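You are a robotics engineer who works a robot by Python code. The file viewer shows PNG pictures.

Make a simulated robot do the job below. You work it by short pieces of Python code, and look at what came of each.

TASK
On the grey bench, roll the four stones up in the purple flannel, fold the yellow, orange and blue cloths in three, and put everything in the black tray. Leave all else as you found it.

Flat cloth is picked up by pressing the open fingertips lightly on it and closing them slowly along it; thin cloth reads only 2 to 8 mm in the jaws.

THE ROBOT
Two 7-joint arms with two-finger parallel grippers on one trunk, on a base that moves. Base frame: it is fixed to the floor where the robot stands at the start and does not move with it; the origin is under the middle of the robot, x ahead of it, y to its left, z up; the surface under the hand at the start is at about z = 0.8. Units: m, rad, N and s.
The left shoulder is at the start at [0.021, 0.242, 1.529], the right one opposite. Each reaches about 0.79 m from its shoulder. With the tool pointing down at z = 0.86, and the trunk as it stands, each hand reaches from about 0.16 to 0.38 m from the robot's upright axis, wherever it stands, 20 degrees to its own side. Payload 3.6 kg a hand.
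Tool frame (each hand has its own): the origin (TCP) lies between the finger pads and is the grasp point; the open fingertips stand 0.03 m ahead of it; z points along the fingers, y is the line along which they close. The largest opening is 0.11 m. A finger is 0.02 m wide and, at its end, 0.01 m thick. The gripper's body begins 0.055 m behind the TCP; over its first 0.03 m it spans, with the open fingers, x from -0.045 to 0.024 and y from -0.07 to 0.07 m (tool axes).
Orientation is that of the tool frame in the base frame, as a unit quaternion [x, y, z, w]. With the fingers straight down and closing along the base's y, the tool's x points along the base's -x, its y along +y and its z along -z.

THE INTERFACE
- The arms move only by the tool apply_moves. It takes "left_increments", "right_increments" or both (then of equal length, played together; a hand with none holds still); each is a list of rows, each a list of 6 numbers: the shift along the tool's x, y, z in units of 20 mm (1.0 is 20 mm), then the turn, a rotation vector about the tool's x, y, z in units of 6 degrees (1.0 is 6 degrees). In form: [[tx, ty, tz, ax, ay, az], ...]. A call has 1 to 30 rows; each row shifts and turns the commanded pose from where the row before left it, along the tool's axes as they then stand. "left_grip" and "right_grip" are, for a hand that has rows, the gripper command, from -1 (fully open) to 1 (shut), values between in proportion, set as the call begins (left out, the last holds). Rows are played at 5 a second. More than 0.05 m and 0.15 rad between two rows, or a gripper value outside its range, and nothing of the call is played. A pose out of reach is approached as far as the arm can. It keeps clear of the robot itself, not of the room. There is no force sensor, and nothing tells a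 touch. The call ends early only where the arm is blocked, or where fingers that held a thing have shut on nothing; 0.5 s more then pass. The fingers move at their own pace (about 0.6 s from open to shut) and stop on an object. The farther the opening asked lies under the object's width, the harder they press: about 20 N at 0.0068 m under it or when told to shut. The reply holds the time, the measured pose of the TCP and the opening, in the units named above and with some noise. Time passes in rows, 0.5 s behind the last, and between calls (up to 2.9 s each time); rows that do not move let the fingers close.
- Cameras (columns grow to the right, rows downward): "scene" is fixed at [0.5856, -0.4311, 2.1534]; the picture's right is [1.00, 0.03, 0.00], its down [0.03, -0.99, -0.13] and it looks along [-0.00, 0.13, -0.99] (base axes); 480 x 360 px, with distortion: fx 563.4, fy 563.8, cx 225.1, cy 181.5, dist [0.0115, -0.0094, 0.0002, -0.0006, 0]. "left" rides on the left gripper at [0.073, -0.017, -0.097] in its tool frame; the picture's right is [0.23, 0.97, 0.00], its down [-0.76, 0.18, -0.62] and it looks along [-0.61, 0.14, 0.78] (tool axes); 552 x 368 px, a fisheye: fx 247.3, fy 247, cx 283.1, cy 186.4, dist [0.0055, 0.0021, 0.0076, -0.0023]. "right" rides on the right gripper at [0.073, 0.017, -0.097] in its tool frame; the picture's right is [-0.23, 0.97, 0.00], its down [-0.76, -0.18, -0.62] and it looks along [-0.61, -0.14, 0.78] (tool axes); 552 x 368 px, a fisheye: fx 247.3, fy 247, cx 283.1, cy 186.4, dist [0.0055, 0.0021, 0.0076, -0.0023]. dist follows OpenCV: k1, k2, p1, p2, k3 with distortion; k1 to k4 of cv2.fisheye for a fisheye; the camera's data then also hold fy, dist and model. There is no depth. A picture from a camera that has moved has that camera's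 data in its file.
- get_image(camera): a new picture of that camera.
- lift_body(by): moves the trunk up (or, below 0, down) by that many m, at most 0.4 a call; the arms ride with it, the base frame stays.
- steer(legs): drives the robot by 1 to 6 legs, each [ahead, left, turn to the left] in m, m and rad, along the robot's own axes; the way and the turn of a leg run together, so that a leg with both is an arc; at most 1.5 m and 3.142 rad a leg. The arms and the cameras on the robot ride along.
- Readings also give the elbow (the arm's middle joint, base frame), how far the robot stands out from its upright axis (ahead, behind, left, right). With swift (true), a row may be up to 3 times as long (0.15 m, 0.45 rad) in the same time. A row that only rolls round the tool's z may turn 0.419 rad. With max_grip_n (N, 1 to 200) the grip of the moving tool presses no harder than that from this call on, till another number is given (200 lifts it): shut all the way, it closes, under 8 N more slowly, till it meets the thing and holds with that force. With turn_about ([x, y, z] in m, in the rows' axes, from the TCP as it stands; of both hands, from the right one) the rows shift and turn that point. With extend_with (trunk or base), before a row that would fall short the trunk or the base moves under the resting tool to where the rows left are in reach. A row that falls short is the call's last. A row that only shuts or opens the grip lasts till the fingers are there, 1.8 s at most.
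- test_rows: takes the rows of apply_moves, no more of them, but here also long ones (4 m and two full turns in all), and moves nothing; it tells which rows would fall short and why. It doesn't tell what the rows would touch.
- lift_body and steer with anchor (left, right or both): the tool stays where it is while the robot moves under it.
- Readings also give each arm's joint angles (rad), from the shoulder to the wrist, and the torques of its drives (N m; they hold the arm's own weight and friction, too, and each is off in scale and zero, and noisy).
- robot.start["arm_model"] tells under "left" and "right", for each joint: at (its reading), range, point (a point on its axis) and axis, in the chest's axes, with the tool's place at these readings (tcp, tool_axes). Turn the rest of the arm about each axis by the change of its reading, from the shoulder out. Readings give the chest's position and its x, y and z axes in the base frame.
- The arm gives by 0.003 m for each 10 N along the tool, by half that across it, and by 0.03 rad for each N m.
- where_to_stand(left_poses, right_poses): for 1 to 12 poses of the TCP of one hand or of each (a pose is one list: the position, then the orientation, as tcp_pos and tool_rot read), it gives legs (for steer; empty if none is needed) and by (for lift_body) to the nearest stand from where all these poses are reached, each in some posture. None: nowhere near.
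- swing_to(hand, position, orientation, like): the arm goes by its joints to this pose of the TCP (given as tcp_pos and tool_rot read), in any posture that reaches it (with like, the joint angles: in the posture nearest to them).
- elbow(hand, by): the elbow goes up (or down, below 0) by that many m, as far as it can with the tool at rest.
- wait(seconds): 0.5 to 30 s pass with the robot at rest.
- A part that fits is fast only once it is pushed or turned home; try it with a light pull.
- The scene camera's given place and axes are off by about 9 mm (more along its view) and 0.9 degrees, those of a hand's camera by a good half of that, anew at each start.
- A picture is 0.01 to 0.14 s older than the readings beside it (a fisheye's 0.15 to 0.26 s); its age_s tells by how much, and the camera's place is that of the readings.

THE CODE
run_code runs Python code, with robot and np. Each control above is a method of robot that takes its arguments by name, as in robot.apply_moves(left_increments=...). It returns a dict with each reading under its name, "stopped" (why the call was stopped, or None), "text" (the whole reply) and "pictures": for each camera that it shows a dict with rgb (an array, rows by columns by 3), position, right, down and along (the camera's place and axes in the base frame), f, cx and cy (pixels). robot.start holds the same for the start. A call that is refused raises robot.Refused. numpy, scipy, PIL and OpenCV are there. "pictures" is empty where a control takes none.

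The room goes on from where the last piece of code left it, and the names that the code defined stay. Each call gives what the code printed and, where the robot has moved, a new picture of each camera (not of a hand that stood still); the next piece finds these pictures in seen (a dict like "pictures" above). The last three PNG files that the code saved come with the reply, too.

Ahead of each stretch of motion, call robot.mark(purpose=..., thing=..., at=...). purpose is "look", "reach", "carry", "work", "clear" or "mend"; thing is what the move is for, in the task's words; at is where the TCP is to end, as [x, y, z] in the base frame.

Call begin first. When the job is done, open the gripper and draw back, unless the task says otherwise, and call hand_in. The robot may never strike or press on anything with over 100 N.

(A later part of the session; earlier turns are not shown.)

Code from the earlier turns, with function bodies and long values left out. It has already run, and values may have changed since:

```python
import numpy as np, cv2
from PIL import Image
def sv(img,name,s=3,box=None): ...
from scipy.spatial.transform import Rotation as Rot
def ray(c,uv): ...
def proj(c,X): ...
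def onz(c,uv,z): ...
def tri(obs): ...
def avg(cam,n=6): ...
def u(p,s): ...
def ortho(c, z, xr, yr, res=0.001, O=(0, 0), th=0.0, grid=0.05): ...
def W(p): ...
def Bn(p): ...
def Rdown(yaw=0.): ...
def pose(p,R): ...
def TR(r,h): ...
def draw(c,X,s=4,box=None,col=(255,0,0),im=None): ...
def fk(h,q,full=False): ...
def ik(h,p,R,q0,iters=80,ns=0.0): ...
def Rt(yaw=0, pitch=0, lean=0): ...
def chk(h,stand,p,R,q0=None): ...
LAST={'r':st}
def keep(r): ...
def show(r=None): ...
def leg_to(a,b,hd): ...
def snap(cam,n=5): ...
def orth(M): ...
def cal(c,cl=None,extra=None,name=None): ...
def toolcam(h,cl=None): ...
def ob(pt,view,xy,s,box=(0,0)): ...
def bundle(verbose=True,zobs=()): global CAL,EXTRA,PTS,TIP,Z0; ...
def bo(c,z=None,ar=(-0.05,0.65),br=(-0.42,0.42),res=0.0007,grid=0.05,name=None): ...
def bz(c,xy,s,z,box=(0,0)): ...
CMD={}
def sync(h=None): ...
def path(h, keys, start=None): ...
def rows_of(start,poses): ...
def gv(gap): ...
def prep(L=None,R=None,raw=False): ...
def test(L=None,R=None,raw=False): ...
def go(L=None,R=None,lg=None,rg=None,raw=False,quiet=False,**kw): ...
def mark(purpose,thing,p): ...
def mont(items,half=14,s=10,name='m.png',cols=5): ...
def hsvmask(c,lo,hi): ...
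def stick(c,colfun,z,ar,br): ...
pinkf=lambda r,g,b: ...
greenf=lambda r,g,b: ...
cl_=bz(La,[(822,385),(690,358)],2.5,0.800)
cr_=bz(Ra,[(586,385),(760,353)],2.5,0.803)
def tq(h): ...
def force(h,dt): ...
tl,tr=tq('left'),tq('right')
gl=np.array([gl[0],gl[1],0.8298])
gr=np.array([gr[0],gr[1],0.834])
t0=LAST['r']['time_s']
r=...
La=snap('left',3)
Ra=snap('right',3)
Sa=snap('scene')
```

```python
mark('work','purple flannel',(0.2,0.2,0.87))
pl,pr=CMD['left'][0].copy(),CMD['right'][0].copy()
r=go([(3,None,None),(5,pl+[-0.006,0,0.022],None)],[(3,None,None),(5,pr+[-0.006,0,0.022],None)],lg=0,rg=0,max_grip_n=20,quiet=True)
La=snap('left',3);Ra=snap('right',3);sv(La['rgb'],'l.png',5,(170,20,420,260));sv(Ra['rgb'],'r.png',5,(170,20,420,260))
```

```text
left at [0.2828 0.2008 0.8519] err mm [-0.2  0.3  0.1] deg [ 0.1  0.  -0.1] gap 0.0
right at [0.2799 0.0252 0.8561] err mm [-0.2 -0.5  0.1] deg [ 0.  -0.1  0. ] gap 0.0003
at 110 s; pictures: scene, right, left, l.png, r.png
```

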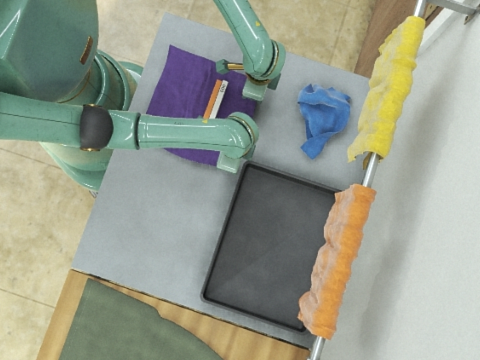

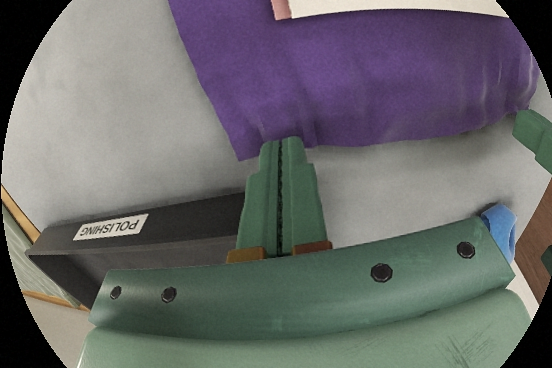

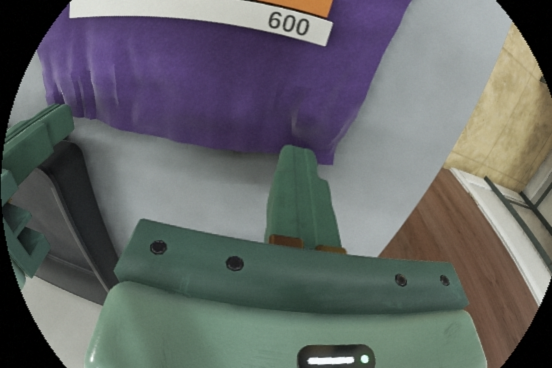

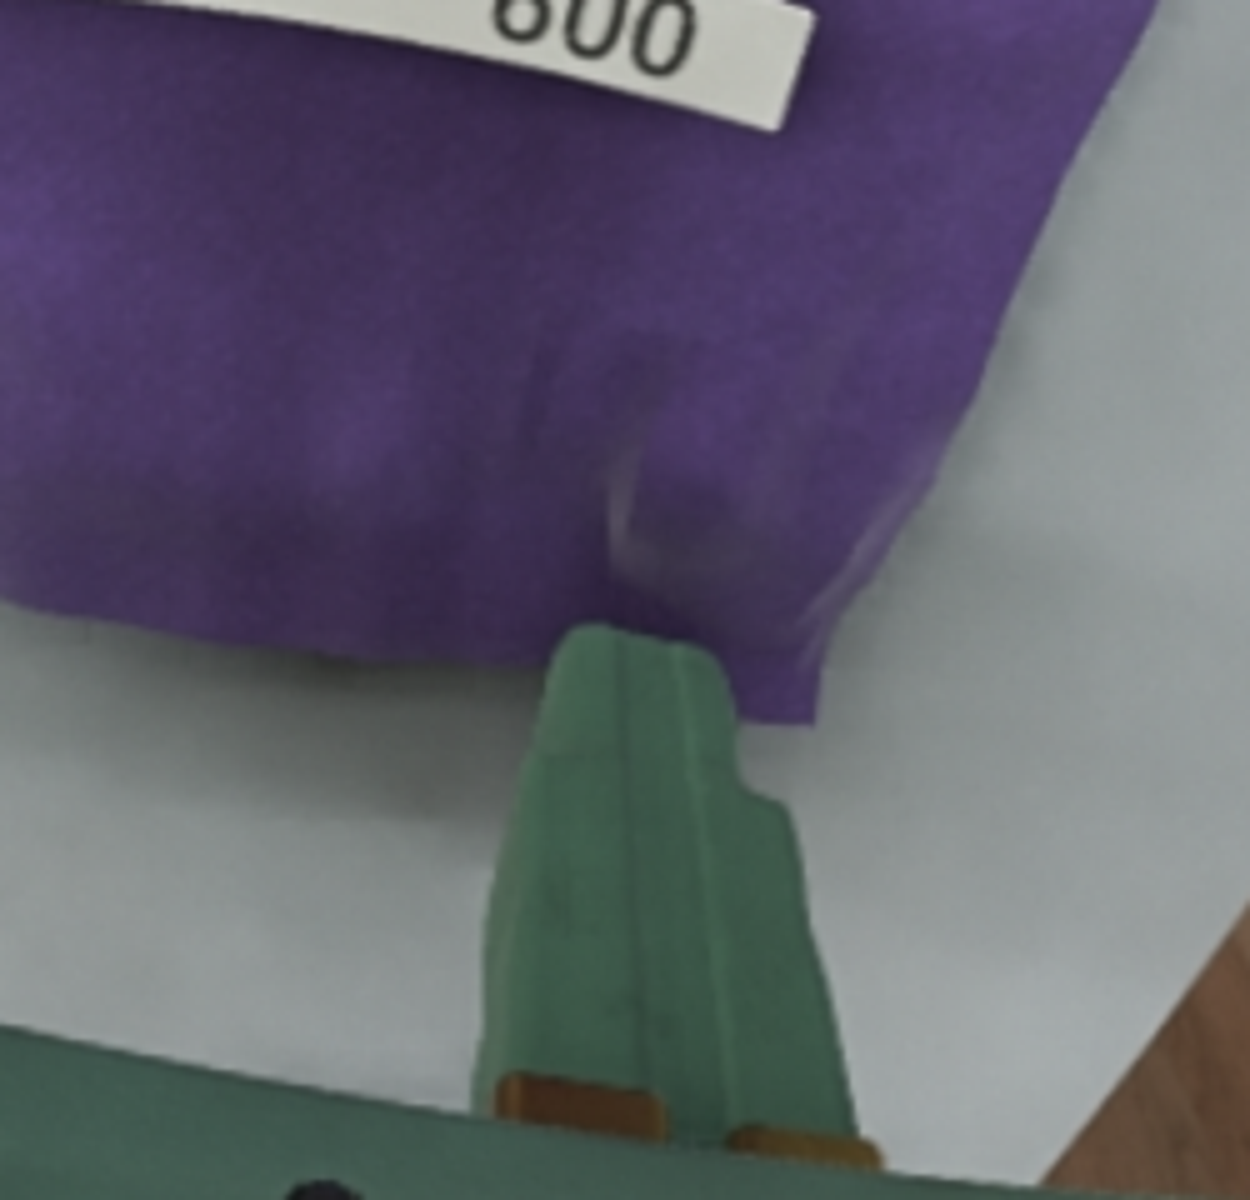

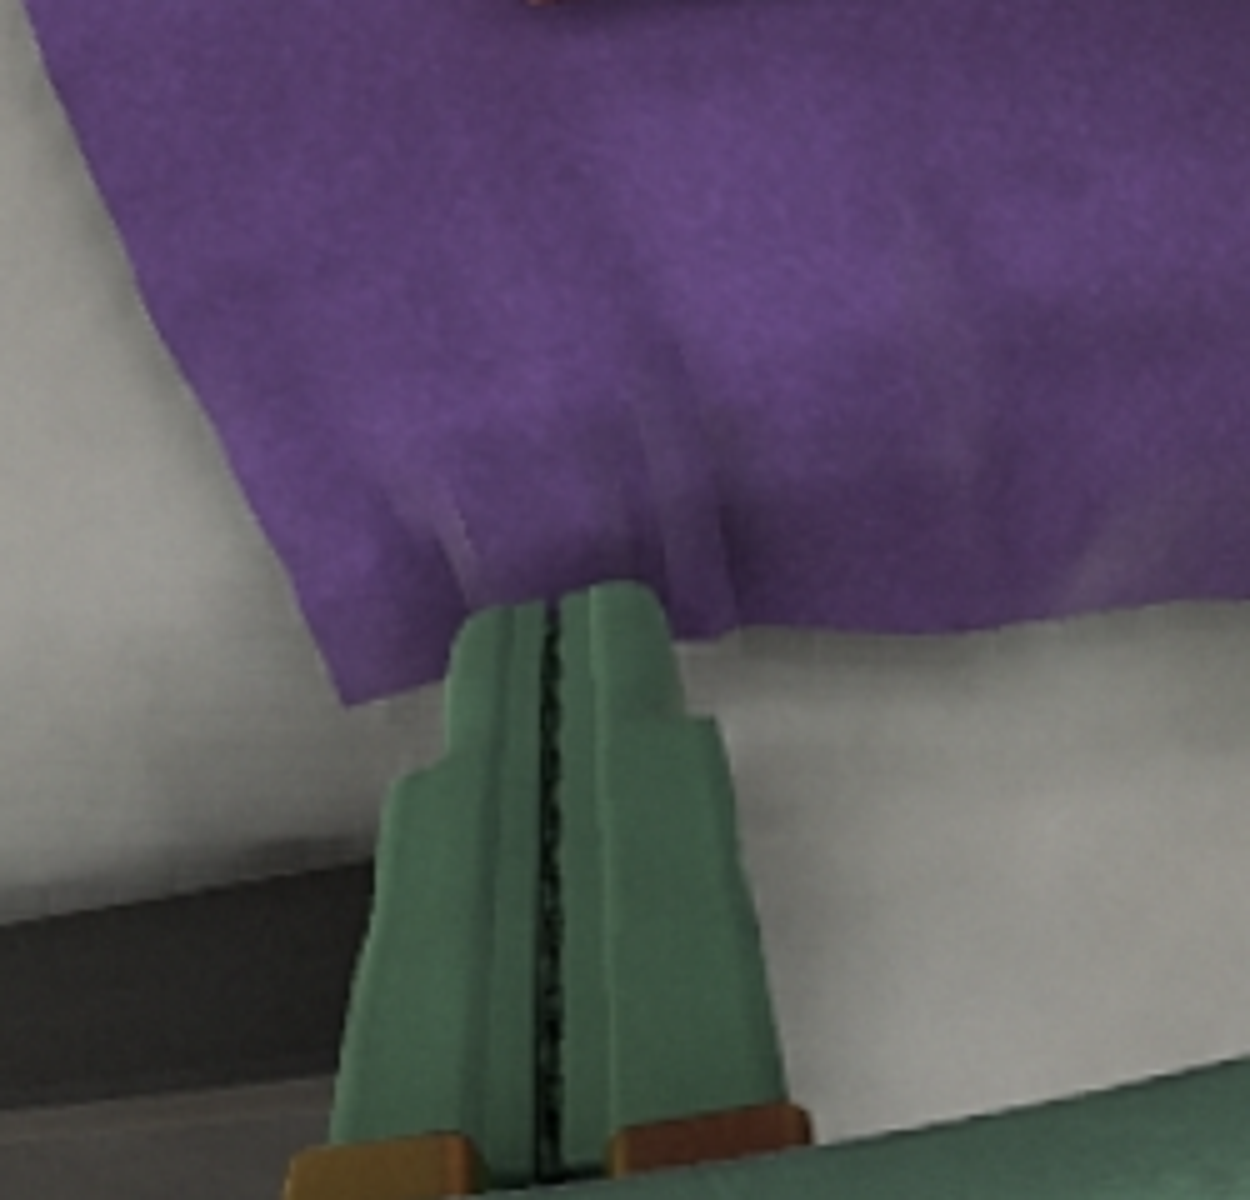

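```python
print(bz(La,[(817,724),(860,590),(980,390),(660,560)],5,0.801,(170,20)),bz(Ra,[(347,707),(290,575),(220,440)],5,0.805,(170,20)))
gl=np.array([0.274,0.190,0.8298]);gr=np.array([0.272,0.036,0.834])
mark('mend','purple flannel',gl)
tl,tr=tq('left'),tq('right')
r=go([(3,gl+[0.002,0.002,0.013],None),(3,gl,None)],[(3,gr+[0.002,-0.002,0.013],None),(3,gr,None)],lg=0.06,rg=0.06,quiet=True)
print(force('left',tq('left')-tl),force('right',tq('right')-tr))
def two(box=(150,20,440,260),s=2.5,n=3,name='h.png'):
    global La,Ra
    La=snap('left',n);Ra=snap('right',n)
    ims=[np.array(Image.fromarray(c['rgb']).crop(box).resize((int((box[2]-box[0])*s),int((box[3]-box[1])*s)),Image.BICUBIC)) for c in(La,Ra)]
    Image.fromarray(np.hstack(ims)).save(name)
two()
```

```text
[[0.2925 0.2328 0.801 ]
 [0.27   0.2312 0.801 ]
 [0.2379 0.2367 0.801 ]
 [0.2727 0.2032 0.801 ]] [[ 0.2916 -0.0087  0.805 ]
 [ 0.2707 -0.0096  0.805 ]
 [ 0.2507 -0.0119  0.805 ]]
left at [0.2741 0.1906 0.8309] err mm [0.1 0.6 1.1] deg [ 0.1  0.1 -0.1] gap 0.0595
right at [0.2719 0.0361 0.8351] err mm [-0.1  0.1  1.1] deg [ 0.  -0.1  0. ] gap 0.0602
[-10.7   5.4   8.7] [ 19.6   5.4 -10.8]
at 111 s; pictures: scene, right, left, h.png
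```

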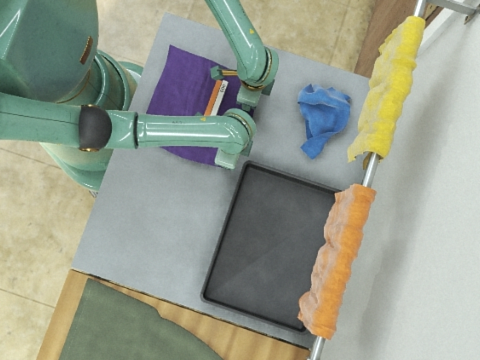

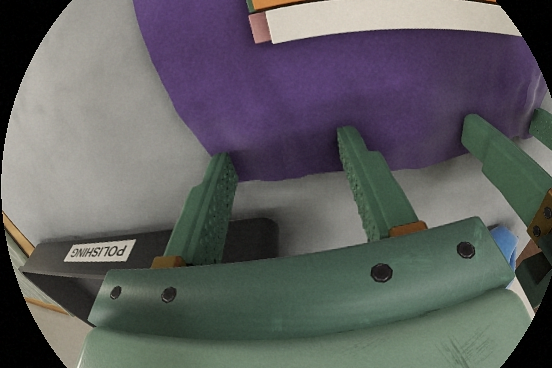

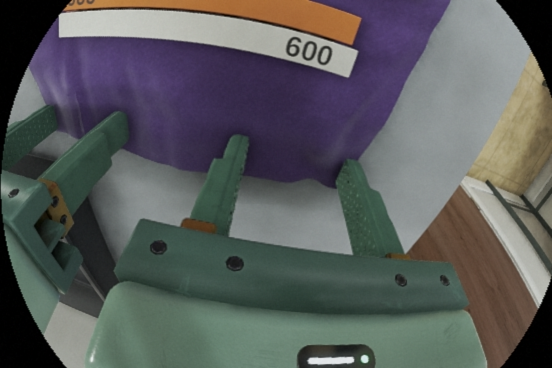

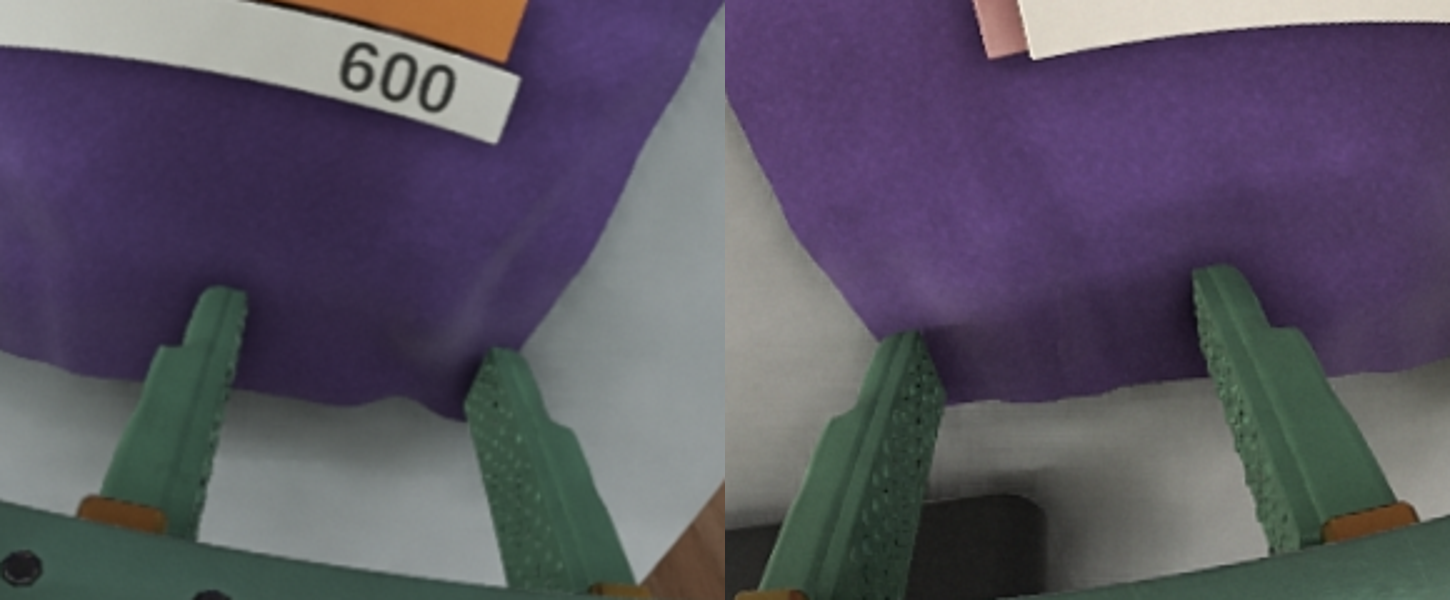

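```python
t0=LAST['r']['time_s']
r=go([(6,gl+[0,-0.006,0],None)],[(6,gr+[0,0.006,0],None)],lg=0.0,rg=0.0,max_grip_n=7.5,quiet=True);print(r['time_s']-t0)
two()
```

```text
left at [0.2736 0.185  0.8307] err mm [-0.4  1.   0.9] deg [ 0.2 -0.3  0.1] gap 0.0029
right at [0.2719 0.0418 0.8352] err mm [-0.1 -0.2  1.2] deg [ 0.  -0.2 -0.1] gap 0.0137
5.299999999999997
at 116 s; pictures: scene, right, left, h.png
```

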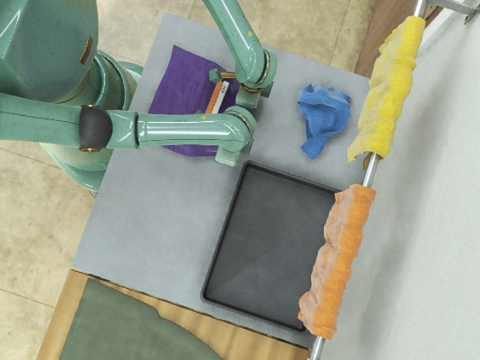

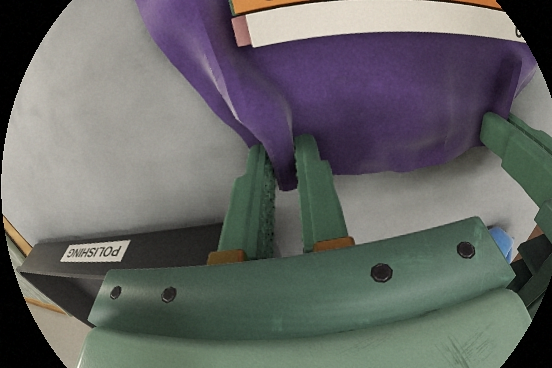

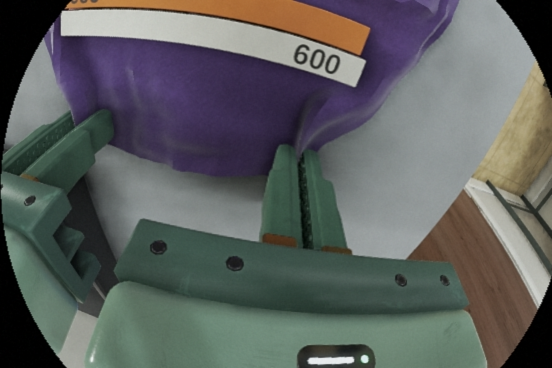

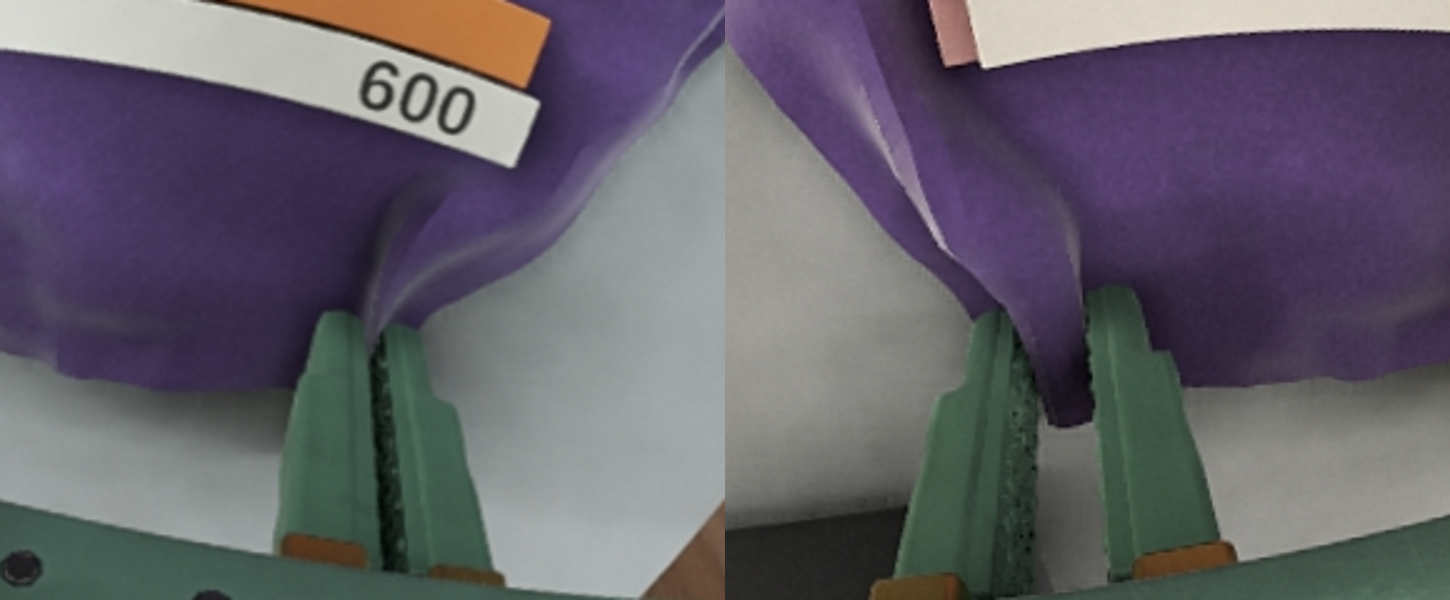

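```python
def tip(p,R): return np.array(p,float)-0.03*R[:,2]
def K(n,p,R): return (n,tip(p,R),R)
bl,br=0.186,0.040; dzl,dzr=0.0,0.004
def both(keys,bl,br,dzl=0.0,dzr=0.004,yl=0,yr=0):
    return [K(n,(a,bl,z+dzl),Rt(yl,pt)) for n,a,z,pt in keys],[K(n,(a,br,z+dzr),Rt(yr,pt)) for n,a,z,pt in keys]
Lk,Rk=both([(4,0.262,0.828,4),(4,0.238,0.85,12),(4,0.212,0.856,22)],bl,br)
Lk=[(3,None,None)]+Lk;Rk=[(3,None,None)]+Rk
mark('work','purple flannel',Lk[-1][1])
t=test(Lk,Rk)
if 'every row' in t:
    r=go(Lk,Rk,lg=0,rg=0,max_grip_n=20,quiet=True)
    two((100,0,500,280),1.8)
```

```text
TEST every row is in reach
left at [0.2006 0.1864 0.8838] err mm [-0.2  0.4 -0. ] deg [ 0.1  0.2 -0.1] gap 0.0026
right at [0.2007 0.0403 0.8874] err mm [-0.1  0.3 -0.4] deg [-0.2  0.2  0.1] gap 0.0123
at 120 s; pictures: scene, right, left, h.png
```

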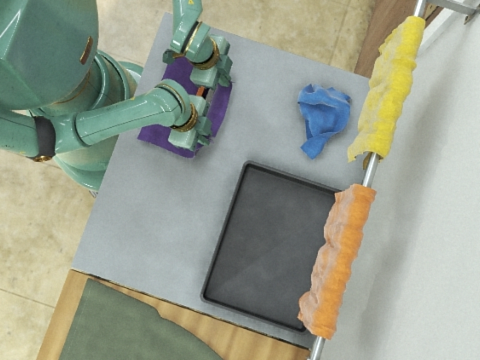

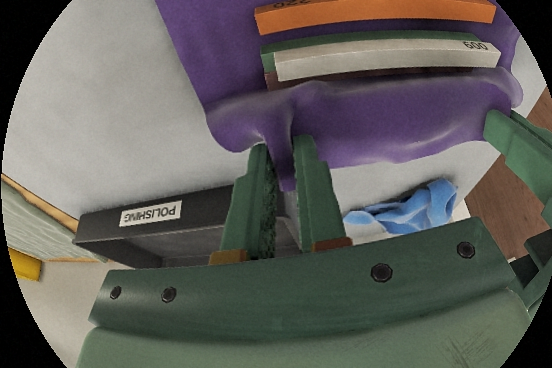

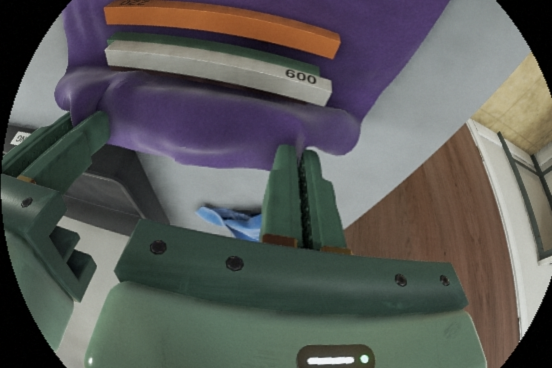

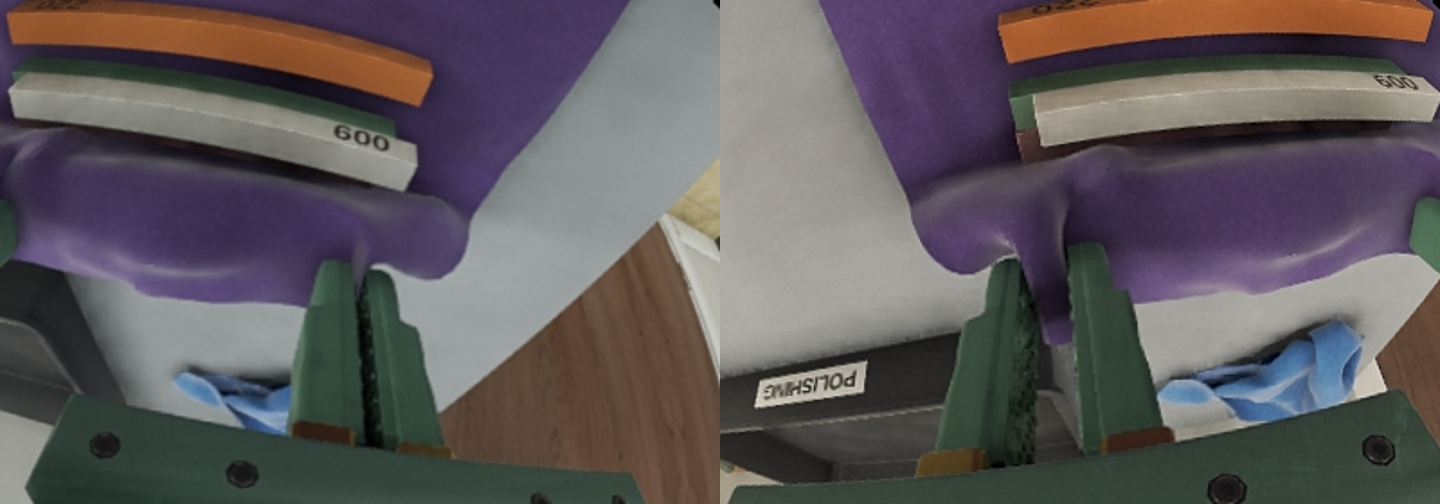

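```python
sv(La['rgb'],'l.png',3.5,(30,0,430,260));sv(Ra['rgb'],'r.png',3.5,(140,0,540,260))
Sa=snap('scene');bo(Sa,name='s.png',ar=(-0.06,0.4),br=(-0.1,0.34),res=0.0005)
```

```text
at 120 s; pictures: l.png, r.png, s.png
```

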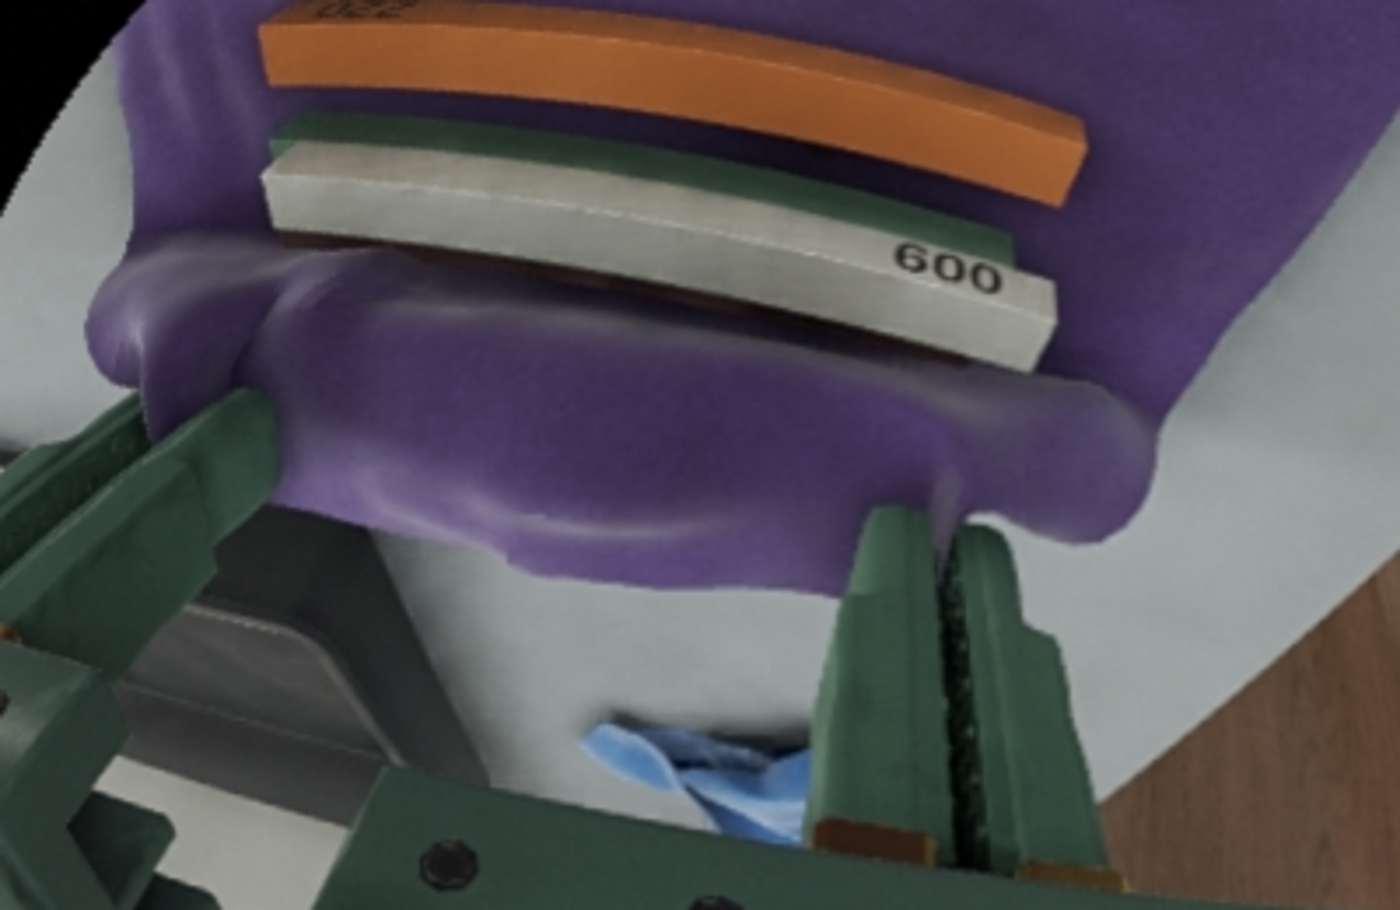

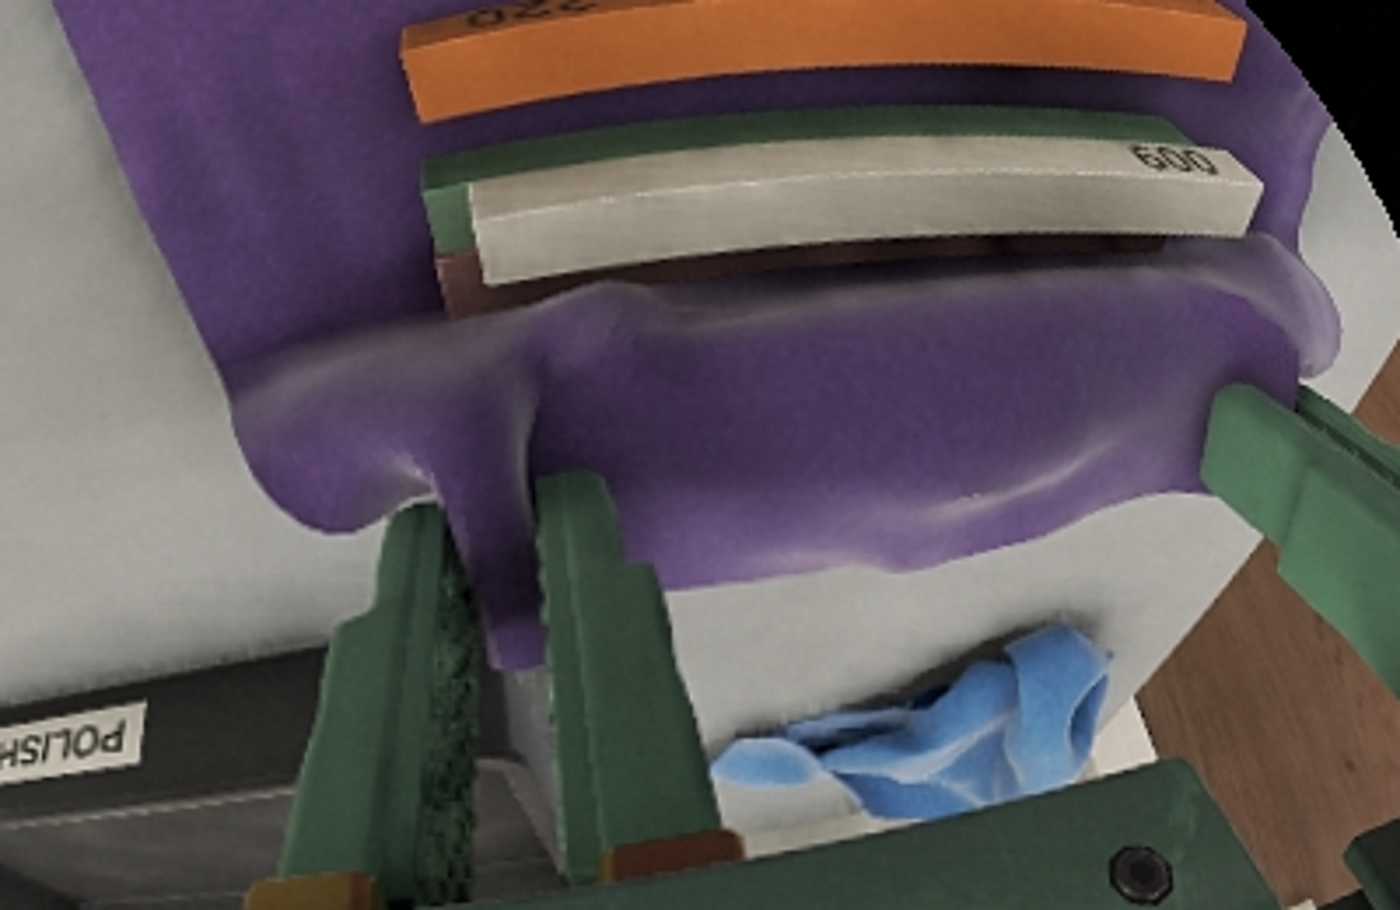

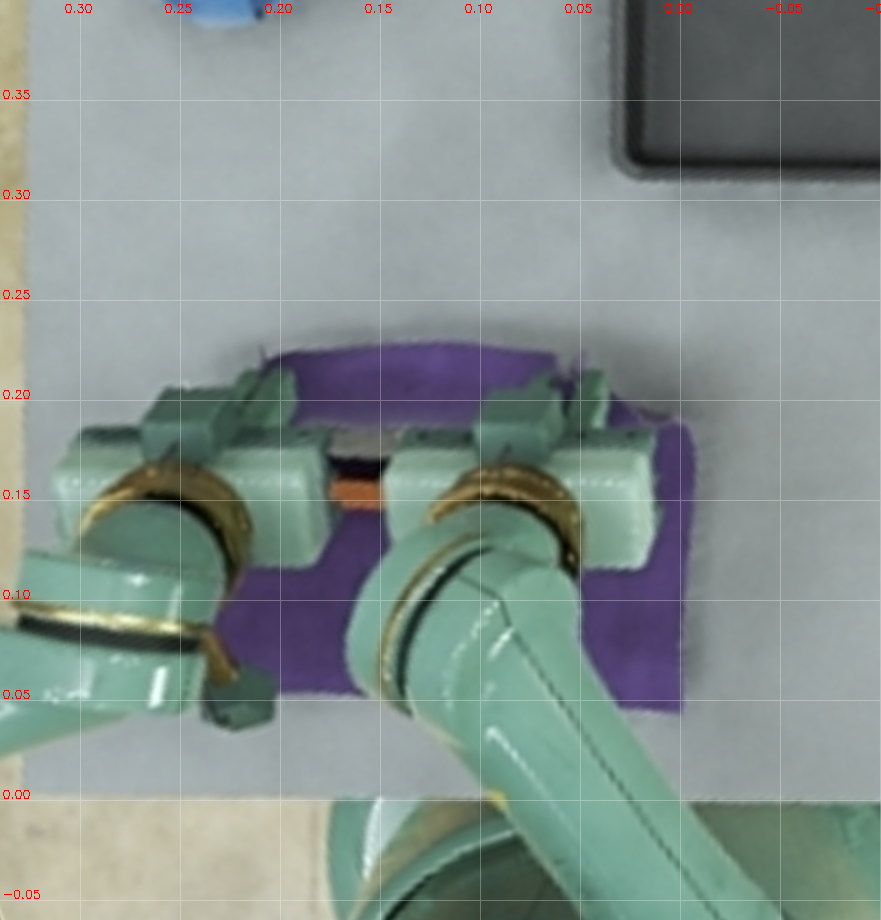

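```python
def T2(*obs):
    X,e=tri([(cal(c),u(xy,s)+np.array(o[:2])) for c,xy,s,o in obs]);return Bn(X).round(4),e
for n,a,b in[('or R near-top',(260,25),(403,52)),('or R far-top',(270,85),(422,123)),('or L near-top',(1087,148),(1246,20)),('or L far-top',(1062,207),(1230,82)),
 ('wh R near-top',(262,177),(474,222)),('wh R far-top',(277,230),(486,285)),('wh L near-top',(1057,320),(1263,187)),('wh L far-top',(1032,372),(1246,236)),('wh R near-bot',(297,142),(470,183)),('gr R near-top',(270,140),(424,190)),('edge',(510,562),(900,572)),('spot',(540,516),(972,496))]:
    print(n,T2((La,a,3.5,(30,0)),(Ra,b,3.5,(140,0))))
```

```text
or R near-top (array([0.1493, 0.0413, 0.807 ]), [0.0015, 0.0015])
or R far-top (array([0.1626, 0.0407, 0.8071]), [0.0015, 0.0015])
or L near-top (array([0.1509, 0.1949, 0.8126]), [0.0014, 0.0014])
or L far-top (array([0.1642, 0.1952, 0.812 ]), [0.0019, 0.0019])
wh R near-top (array([0.1757, 0.0456, 0.8218]), [0.0017, 0.0017])
wh R far-top (array([0.1894, 0.0445, 0.8207]), [0.0016, 0.0016])
wh L near-top (array([0.18  , 0.1991, 0.8249]), [0.0024, 0.0024])
wh L far-top (array([0.1921, 0.1987, 0.8257]), [0.0021, 0.0021])
wh R near-bot (array([0.1753, 0.0457, 0.8088]), [0.0016, 0.0016])
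gr R near-top (array([0.1753, 0.0376, 0.8075]), [0.0015, 0.0015])
edge (array([0.2346, 0.1083, 0.8621]), [0.0031, 0.0031])
spot (array([0.2146, 0.1179, 0.8633]), [0.0024, 0.0024])
at 120 s; pictures: none, as the robot has not moved
```

```python
Lk,Rk=both([(4,0.195,0.854,36),(5,0.176,0.846,52)],bl+0.003,br-0.003)
t=test(Lk,Rk)
if 'every row' in t:
    mark('work','purple flannel',Lk[-1][1])
    r=go(Lk,Rk)
    two((30,0,530,280),1.5)
    Sa=snap('scene');bo(Sa,name='s.png',ar=(-0.06,0.4),br=(-0.1,0.34),res=0.0005)
```

```text
TEST right hand would fall short: row 2, 3, 4, 5, 6, 7, 8 (row 2: the arm would meet the robot's body; short by 0.004 m and 0.035 rad; another posture of the arm reaches the last pose; with extend_with the robot looks for a place from which the rows are in reach)
at 120 s; pictures: scene
```

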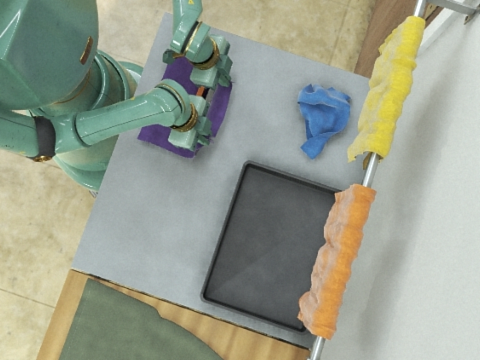

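```python
show()
mark('work','purple flannel',CMD['right'][0])
r=keep(robot.elbow(hand='right',by=0.09));show()
t=test(Lk,Rk)
```

```text
left B [0.2006 0.1864 0.8838] z [ 0.371  0.001 -0.929] y [0.001 1.    0.001] gap 0.0026 q [0.65, 0.39, -1.13, 1.82, 0.94, -1.88, 1.74] elb [-0.    0.44  1.04]
right B [0.2007 0.0403 0.8874] z [ 0.371 -0.002 -0.928] y [-0.002  1.    -0.003] gap 0.0123 q [0.21, -0.07, -0.52, 1.8, 2.31, 1.98, 2.97] elb [-0.11 -0.1   0.98]
t 119.7 base [-0.219  0.108] -0.4 chest z 1.2889 out [0.44, 0.3, 0.4, 0.3] stopped None
left B [0.2008 0.1864 0.8837] z [ 0.369  0.001 -0.929] y [0.001 1.    0.001] gap 0.0026 q [0.65, 0.39, -1.13, 1.82, 0.94, -1.88, 1.74] elb [-0.    0.44  1.04]
right B [0.2008 0.0404 0.8877] z [ 0.371 -0.002 -0.928] y [-0.002  1.    -0.003] gap 0.0123 q [0.21, -0.07, -0.52, 1.8, 2.31, 1.98, 2.97] elb [-0.11 -0.1   0.98]
t 120.2 base [-0.219  0.108] -0.4 chest z 1.2889 out [0.44, 0.3, 0.4, 0.3] stopped None
TEST right hand would fall short: row 2, 3, 4, 5, 6, 7, 8 (row 2: the arm would meet the robot's body; short by 0.004 m and 0.035 rad; another posture of the arm reaches the last pose; with extend_with the robot looks for a place from which the rows are in reach)
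at 120 s; pictures: scene
```

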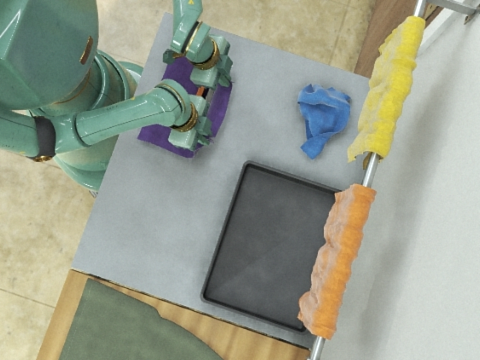

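```python
def Raz(az,yaw=0,pitch=0,lean=0): return Rot.from_euler('z',az,degrees=True).as_matrix()@Rt(yaw,pitch,lean)
for az in(12,20,28):
    Lk=[K(5,(0.195,0.188,0.854),Raz(-az*0.6,0,35)),K(5,(0.176,0.189,0.846),Raz(-az,0,50))]
    Rk=[K(5,(0.195,0.038,0.858),Raz(az*0.8,0,35)),K(5,(0.176,0.037,0.850),Raz(az,0,50))]
    print(az);t=test(Lk,Rk)
```

```text
12
TEST right hand would fall short: row 8, 9 (row 8: the arm would meet the robot's body; short by 0.007 m and 0.07 rad; another posture of the arm reaches the last pose; with extend_with the robot looks for a place from which the rows are in reach)
20
TEST every row is in reach
28
TEST every row is in reach
at 120 s; pictures: scene
```

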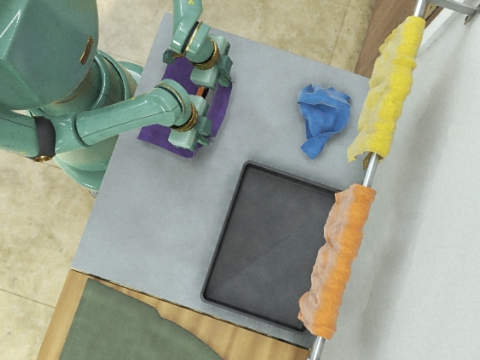

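```python
az=20
Lk=[K(5,(0.195,0.188,0.854),Raz(-8,0,35)),K(5,(0.176,0.189,0.846),Raz(-12,0,50))]
Rk=[K(5,(0.195,0.038,0.858),Raz(16,0,35)),K(5,(0.176,0.037,0.850),Raz(20,0,50))]
mark('work','purple flannel',Lk[-1][1])
r=go(Lk,Rk)
two((30,0,530,280),1.5)
Sa=snap('scene');bo(Sa,name='s.png',ar=(-0.06,0.4),br=(-0.1,0.34),res=0.0005)
```

```text
left at [0.1525 0.1917 0.866 ] err mm [-1.  -2.1  0.7] deg [-0.5  0.1 -0.5] gap 0.0026
right at [0.1547 0.0311 0.8697] err mm [0.3 2.  0.4] deg [ 0.5 -0.2  0.2] gap 0.0125
left B [0.1525 0.1917 0.866 ] z [ 0.747 -0.172 -0.642] y [ 0.216  0.976 -0.009] gap 0.0026 q [0.49, 0.6, -1.4, 2.0, 0.06, -1.41, 1.77] elb [-0.06  0.5   1.04]
right B [0.1547 0.0311 0.8697] z [ 0.721  0.27  -0.638] y [-0.345  0.939  0.008] gap 0.0125 q [-0.27, -0.04, -0.35, 2.0, 2.8, 0.95, 2.82] elb [-0.26 -0.11  0.98]
t 122.7 base [-0.219  0.108] -0.4 chest z 1.2891 out [0.41, 0.3, 0.46, 0.3] stopped None
at 123 s; pictures: scene, right, left, h.png, s.png
```

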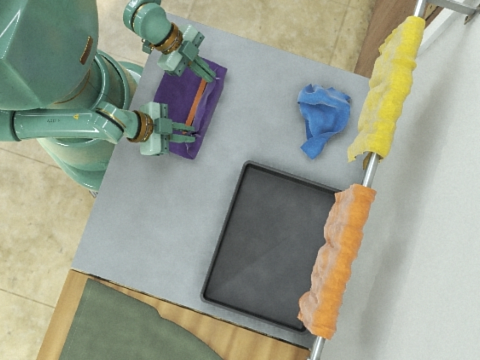

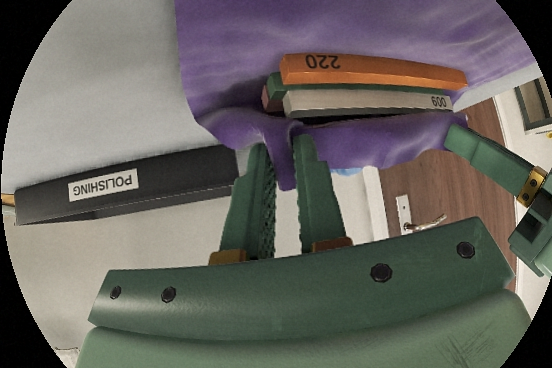

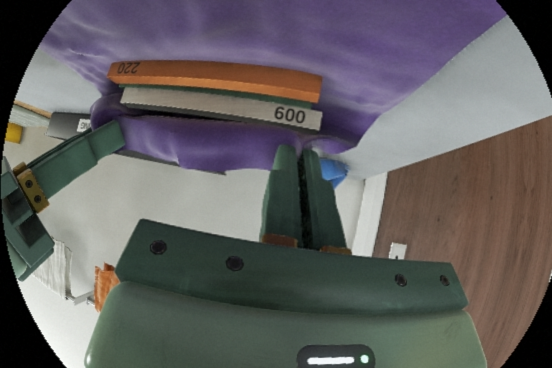

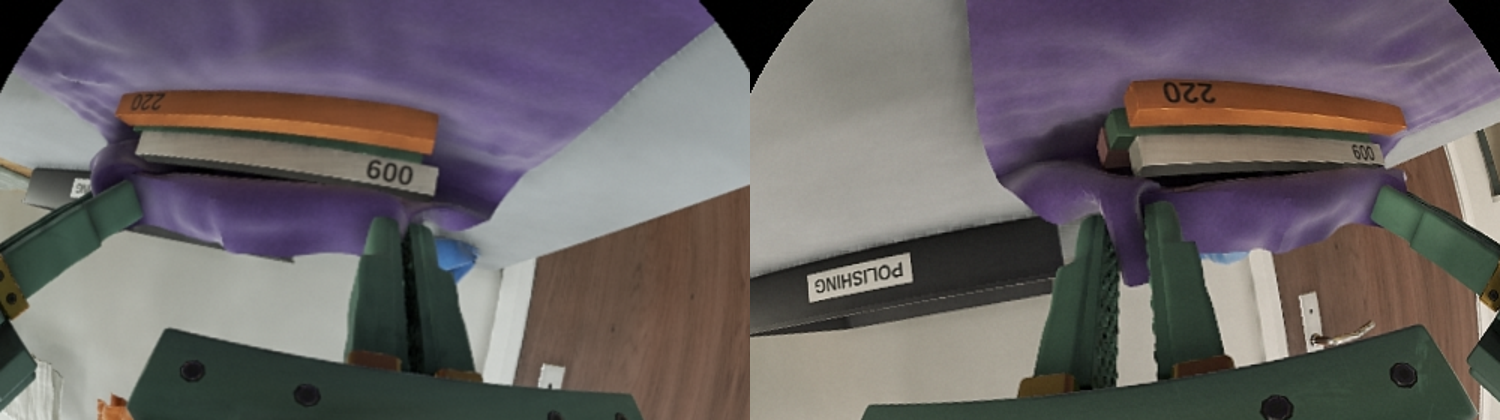

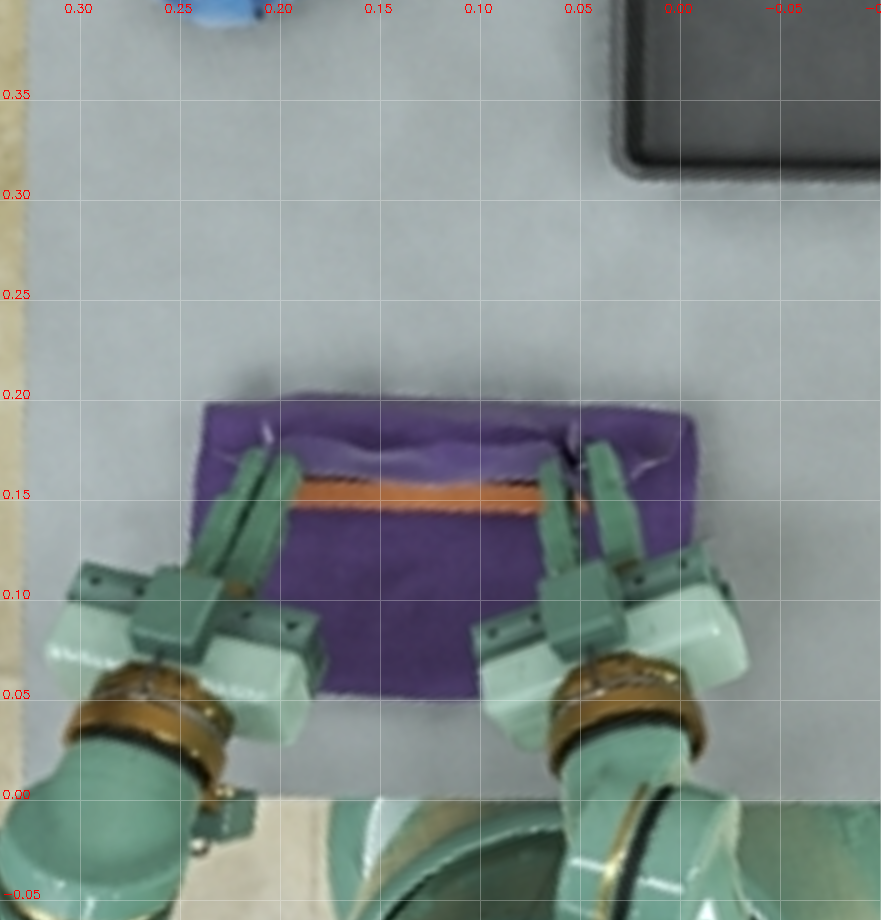

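```python
sv(La['rgb'],'l.png',4.5,(70,30,380,200));sv(Ra['rgb'],'r.png',4.5,(170,30,490,210))
```

```text
at 123 s; pictures: l.png, r.png
```

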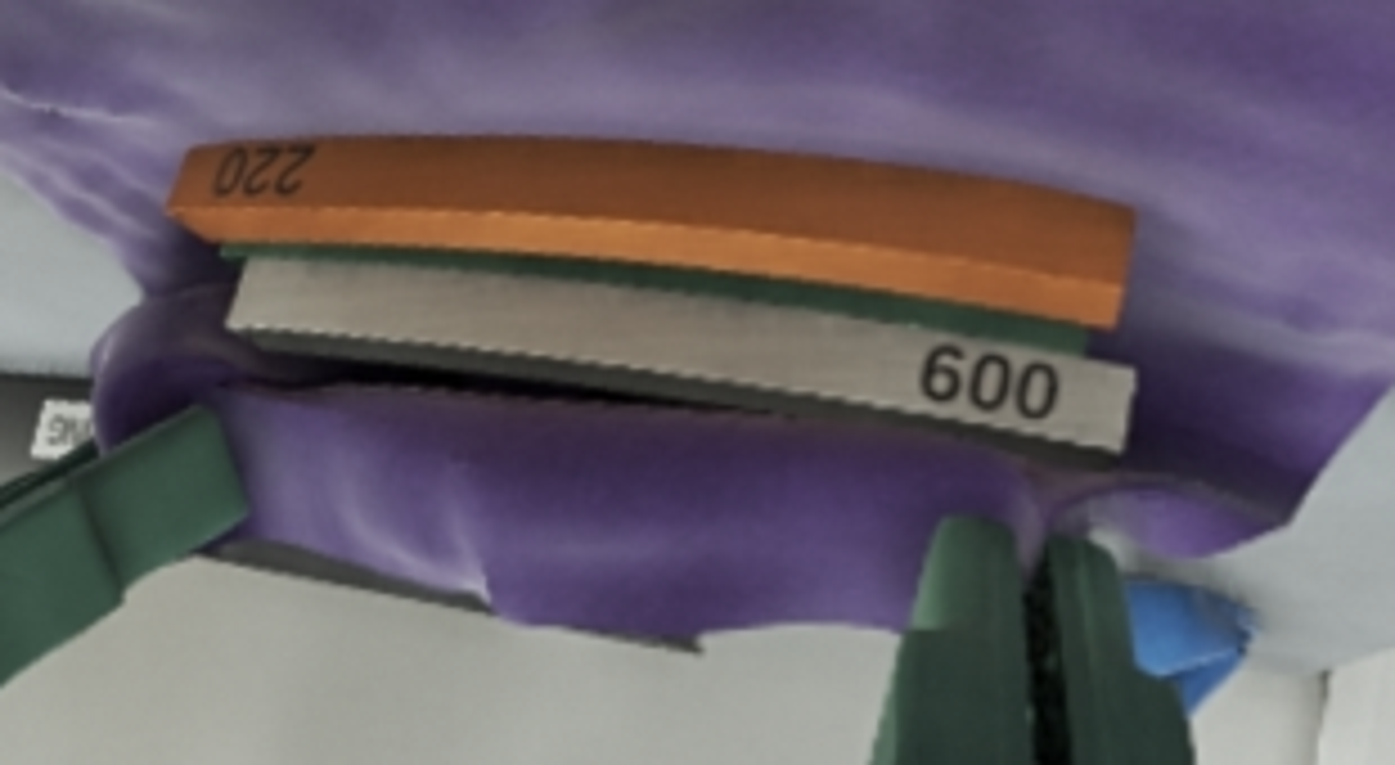

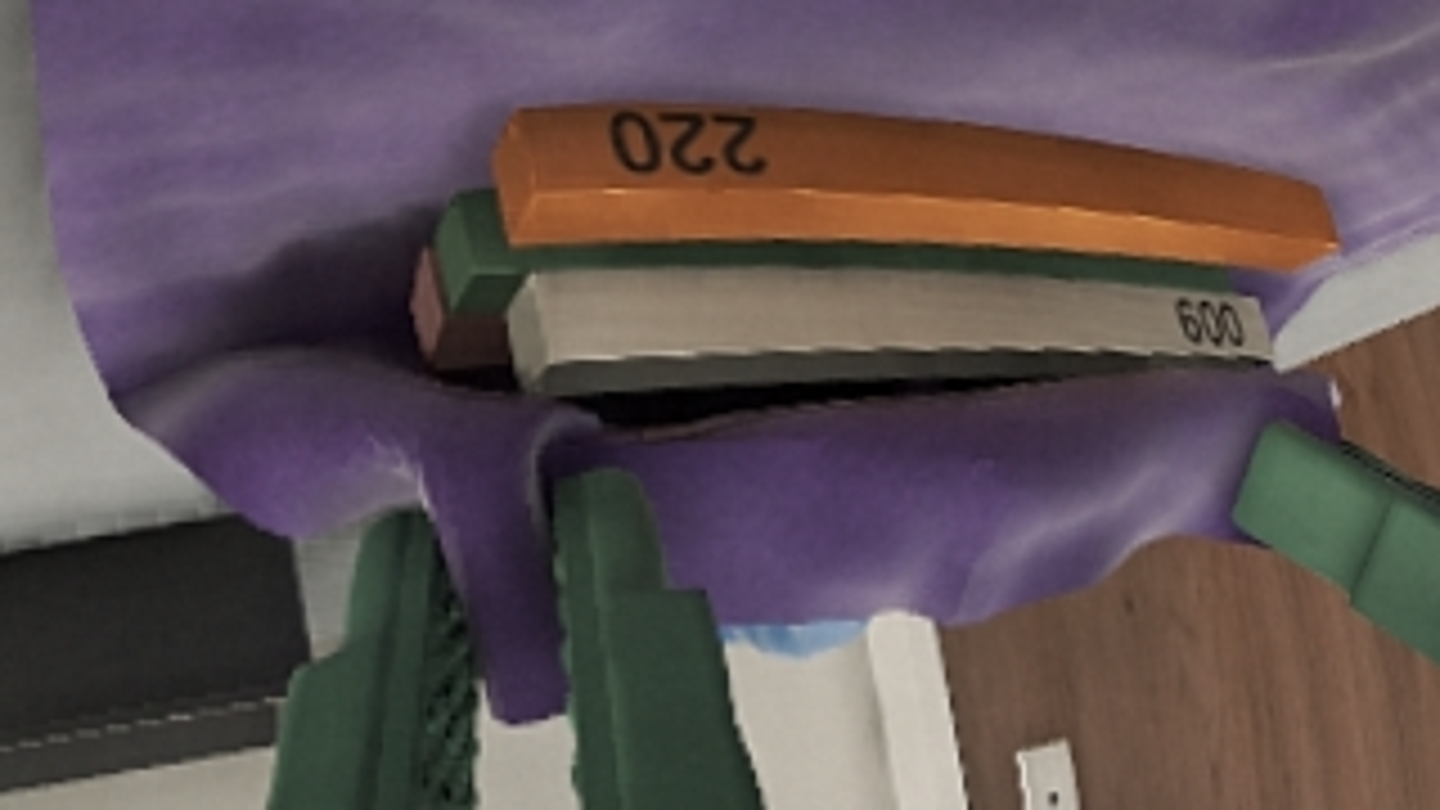

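```python
for pt,az in((60,24),(58,28),(55,26),(52,24)):
    Lk=[K(6,(0.161,0.186,0.838),Raz(-14,0,pt))]
    Rk=[K(6,(0.160,0.040,0.841),Raz(az,0,pt))]
    t=test(Lk,Rk)
    if 'every row' in t: break
if 'every row' in t:
    mark('work','purple flannel',Lk[-1][1])
    r=go(Lk,Rk)
    two((30,0,530,280),1.5)
    Sa=snap('scene');bo(Sa,name='s.png',ar=(-0.06,0.3),br=(-0.1,0.34),res=0.0005)
```

```text
TEST right hand would fall short: row 5 (row 5: joint 5, 7 at its end (1 is at the shoulder); short by 0.003 m and 0.035 rad; another posture of the arm reaches the last pose; with extend_with the robot looks for a place from which the rows are in reach)
TEST right hand would fall short: row 4 (row 4: joint 5, 7 at its end (1 is at the shoulder); short by 0.003 m and 0.035 rad; another posture of the arm reaches the last pose; with extend_with the robot looks for a place from which the rows are in reach)
TEST every row is in reach
left at [0.1372 0.1914 0.8558] err mm [ 0.1 -0.5  0.6] deg [-0.1  0.1  0.2] gap 0.0026
right at [0.1388 0.0312 0.8599] err mm [0.9 2.  1.7] deg [-0.4  0.4 -0.8] gap 0.0123
left B [0.1372 0.1914 0.8558] z [ 0.795 -0.197 -0.574] y [ 0.239  0.971 -0.002] gap 0.0026 q [0.44, 0.61, -1.46, 1.97, -0.15, -1.35, 1.84] elb [-0.07  0.5   1.03]
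right B [0.1388 0.0312 0.8599] z [ 0.737  0.345 -0.581] y [-0.426  0.905 -0.004] gap 0.0123 q [-0.26, 0.15, -0.47, 1.98, 2.86, 0.78, 3.01] elb [-0.26 -0.17  0.99]
t 124.3 base [-0.219  0.108] -0.4 chest z 1.289 out [0.39, 0.3, 0.46, 0.34] stopped None
at 125 s; pictures: scene, right, left, h.png, s.png
```

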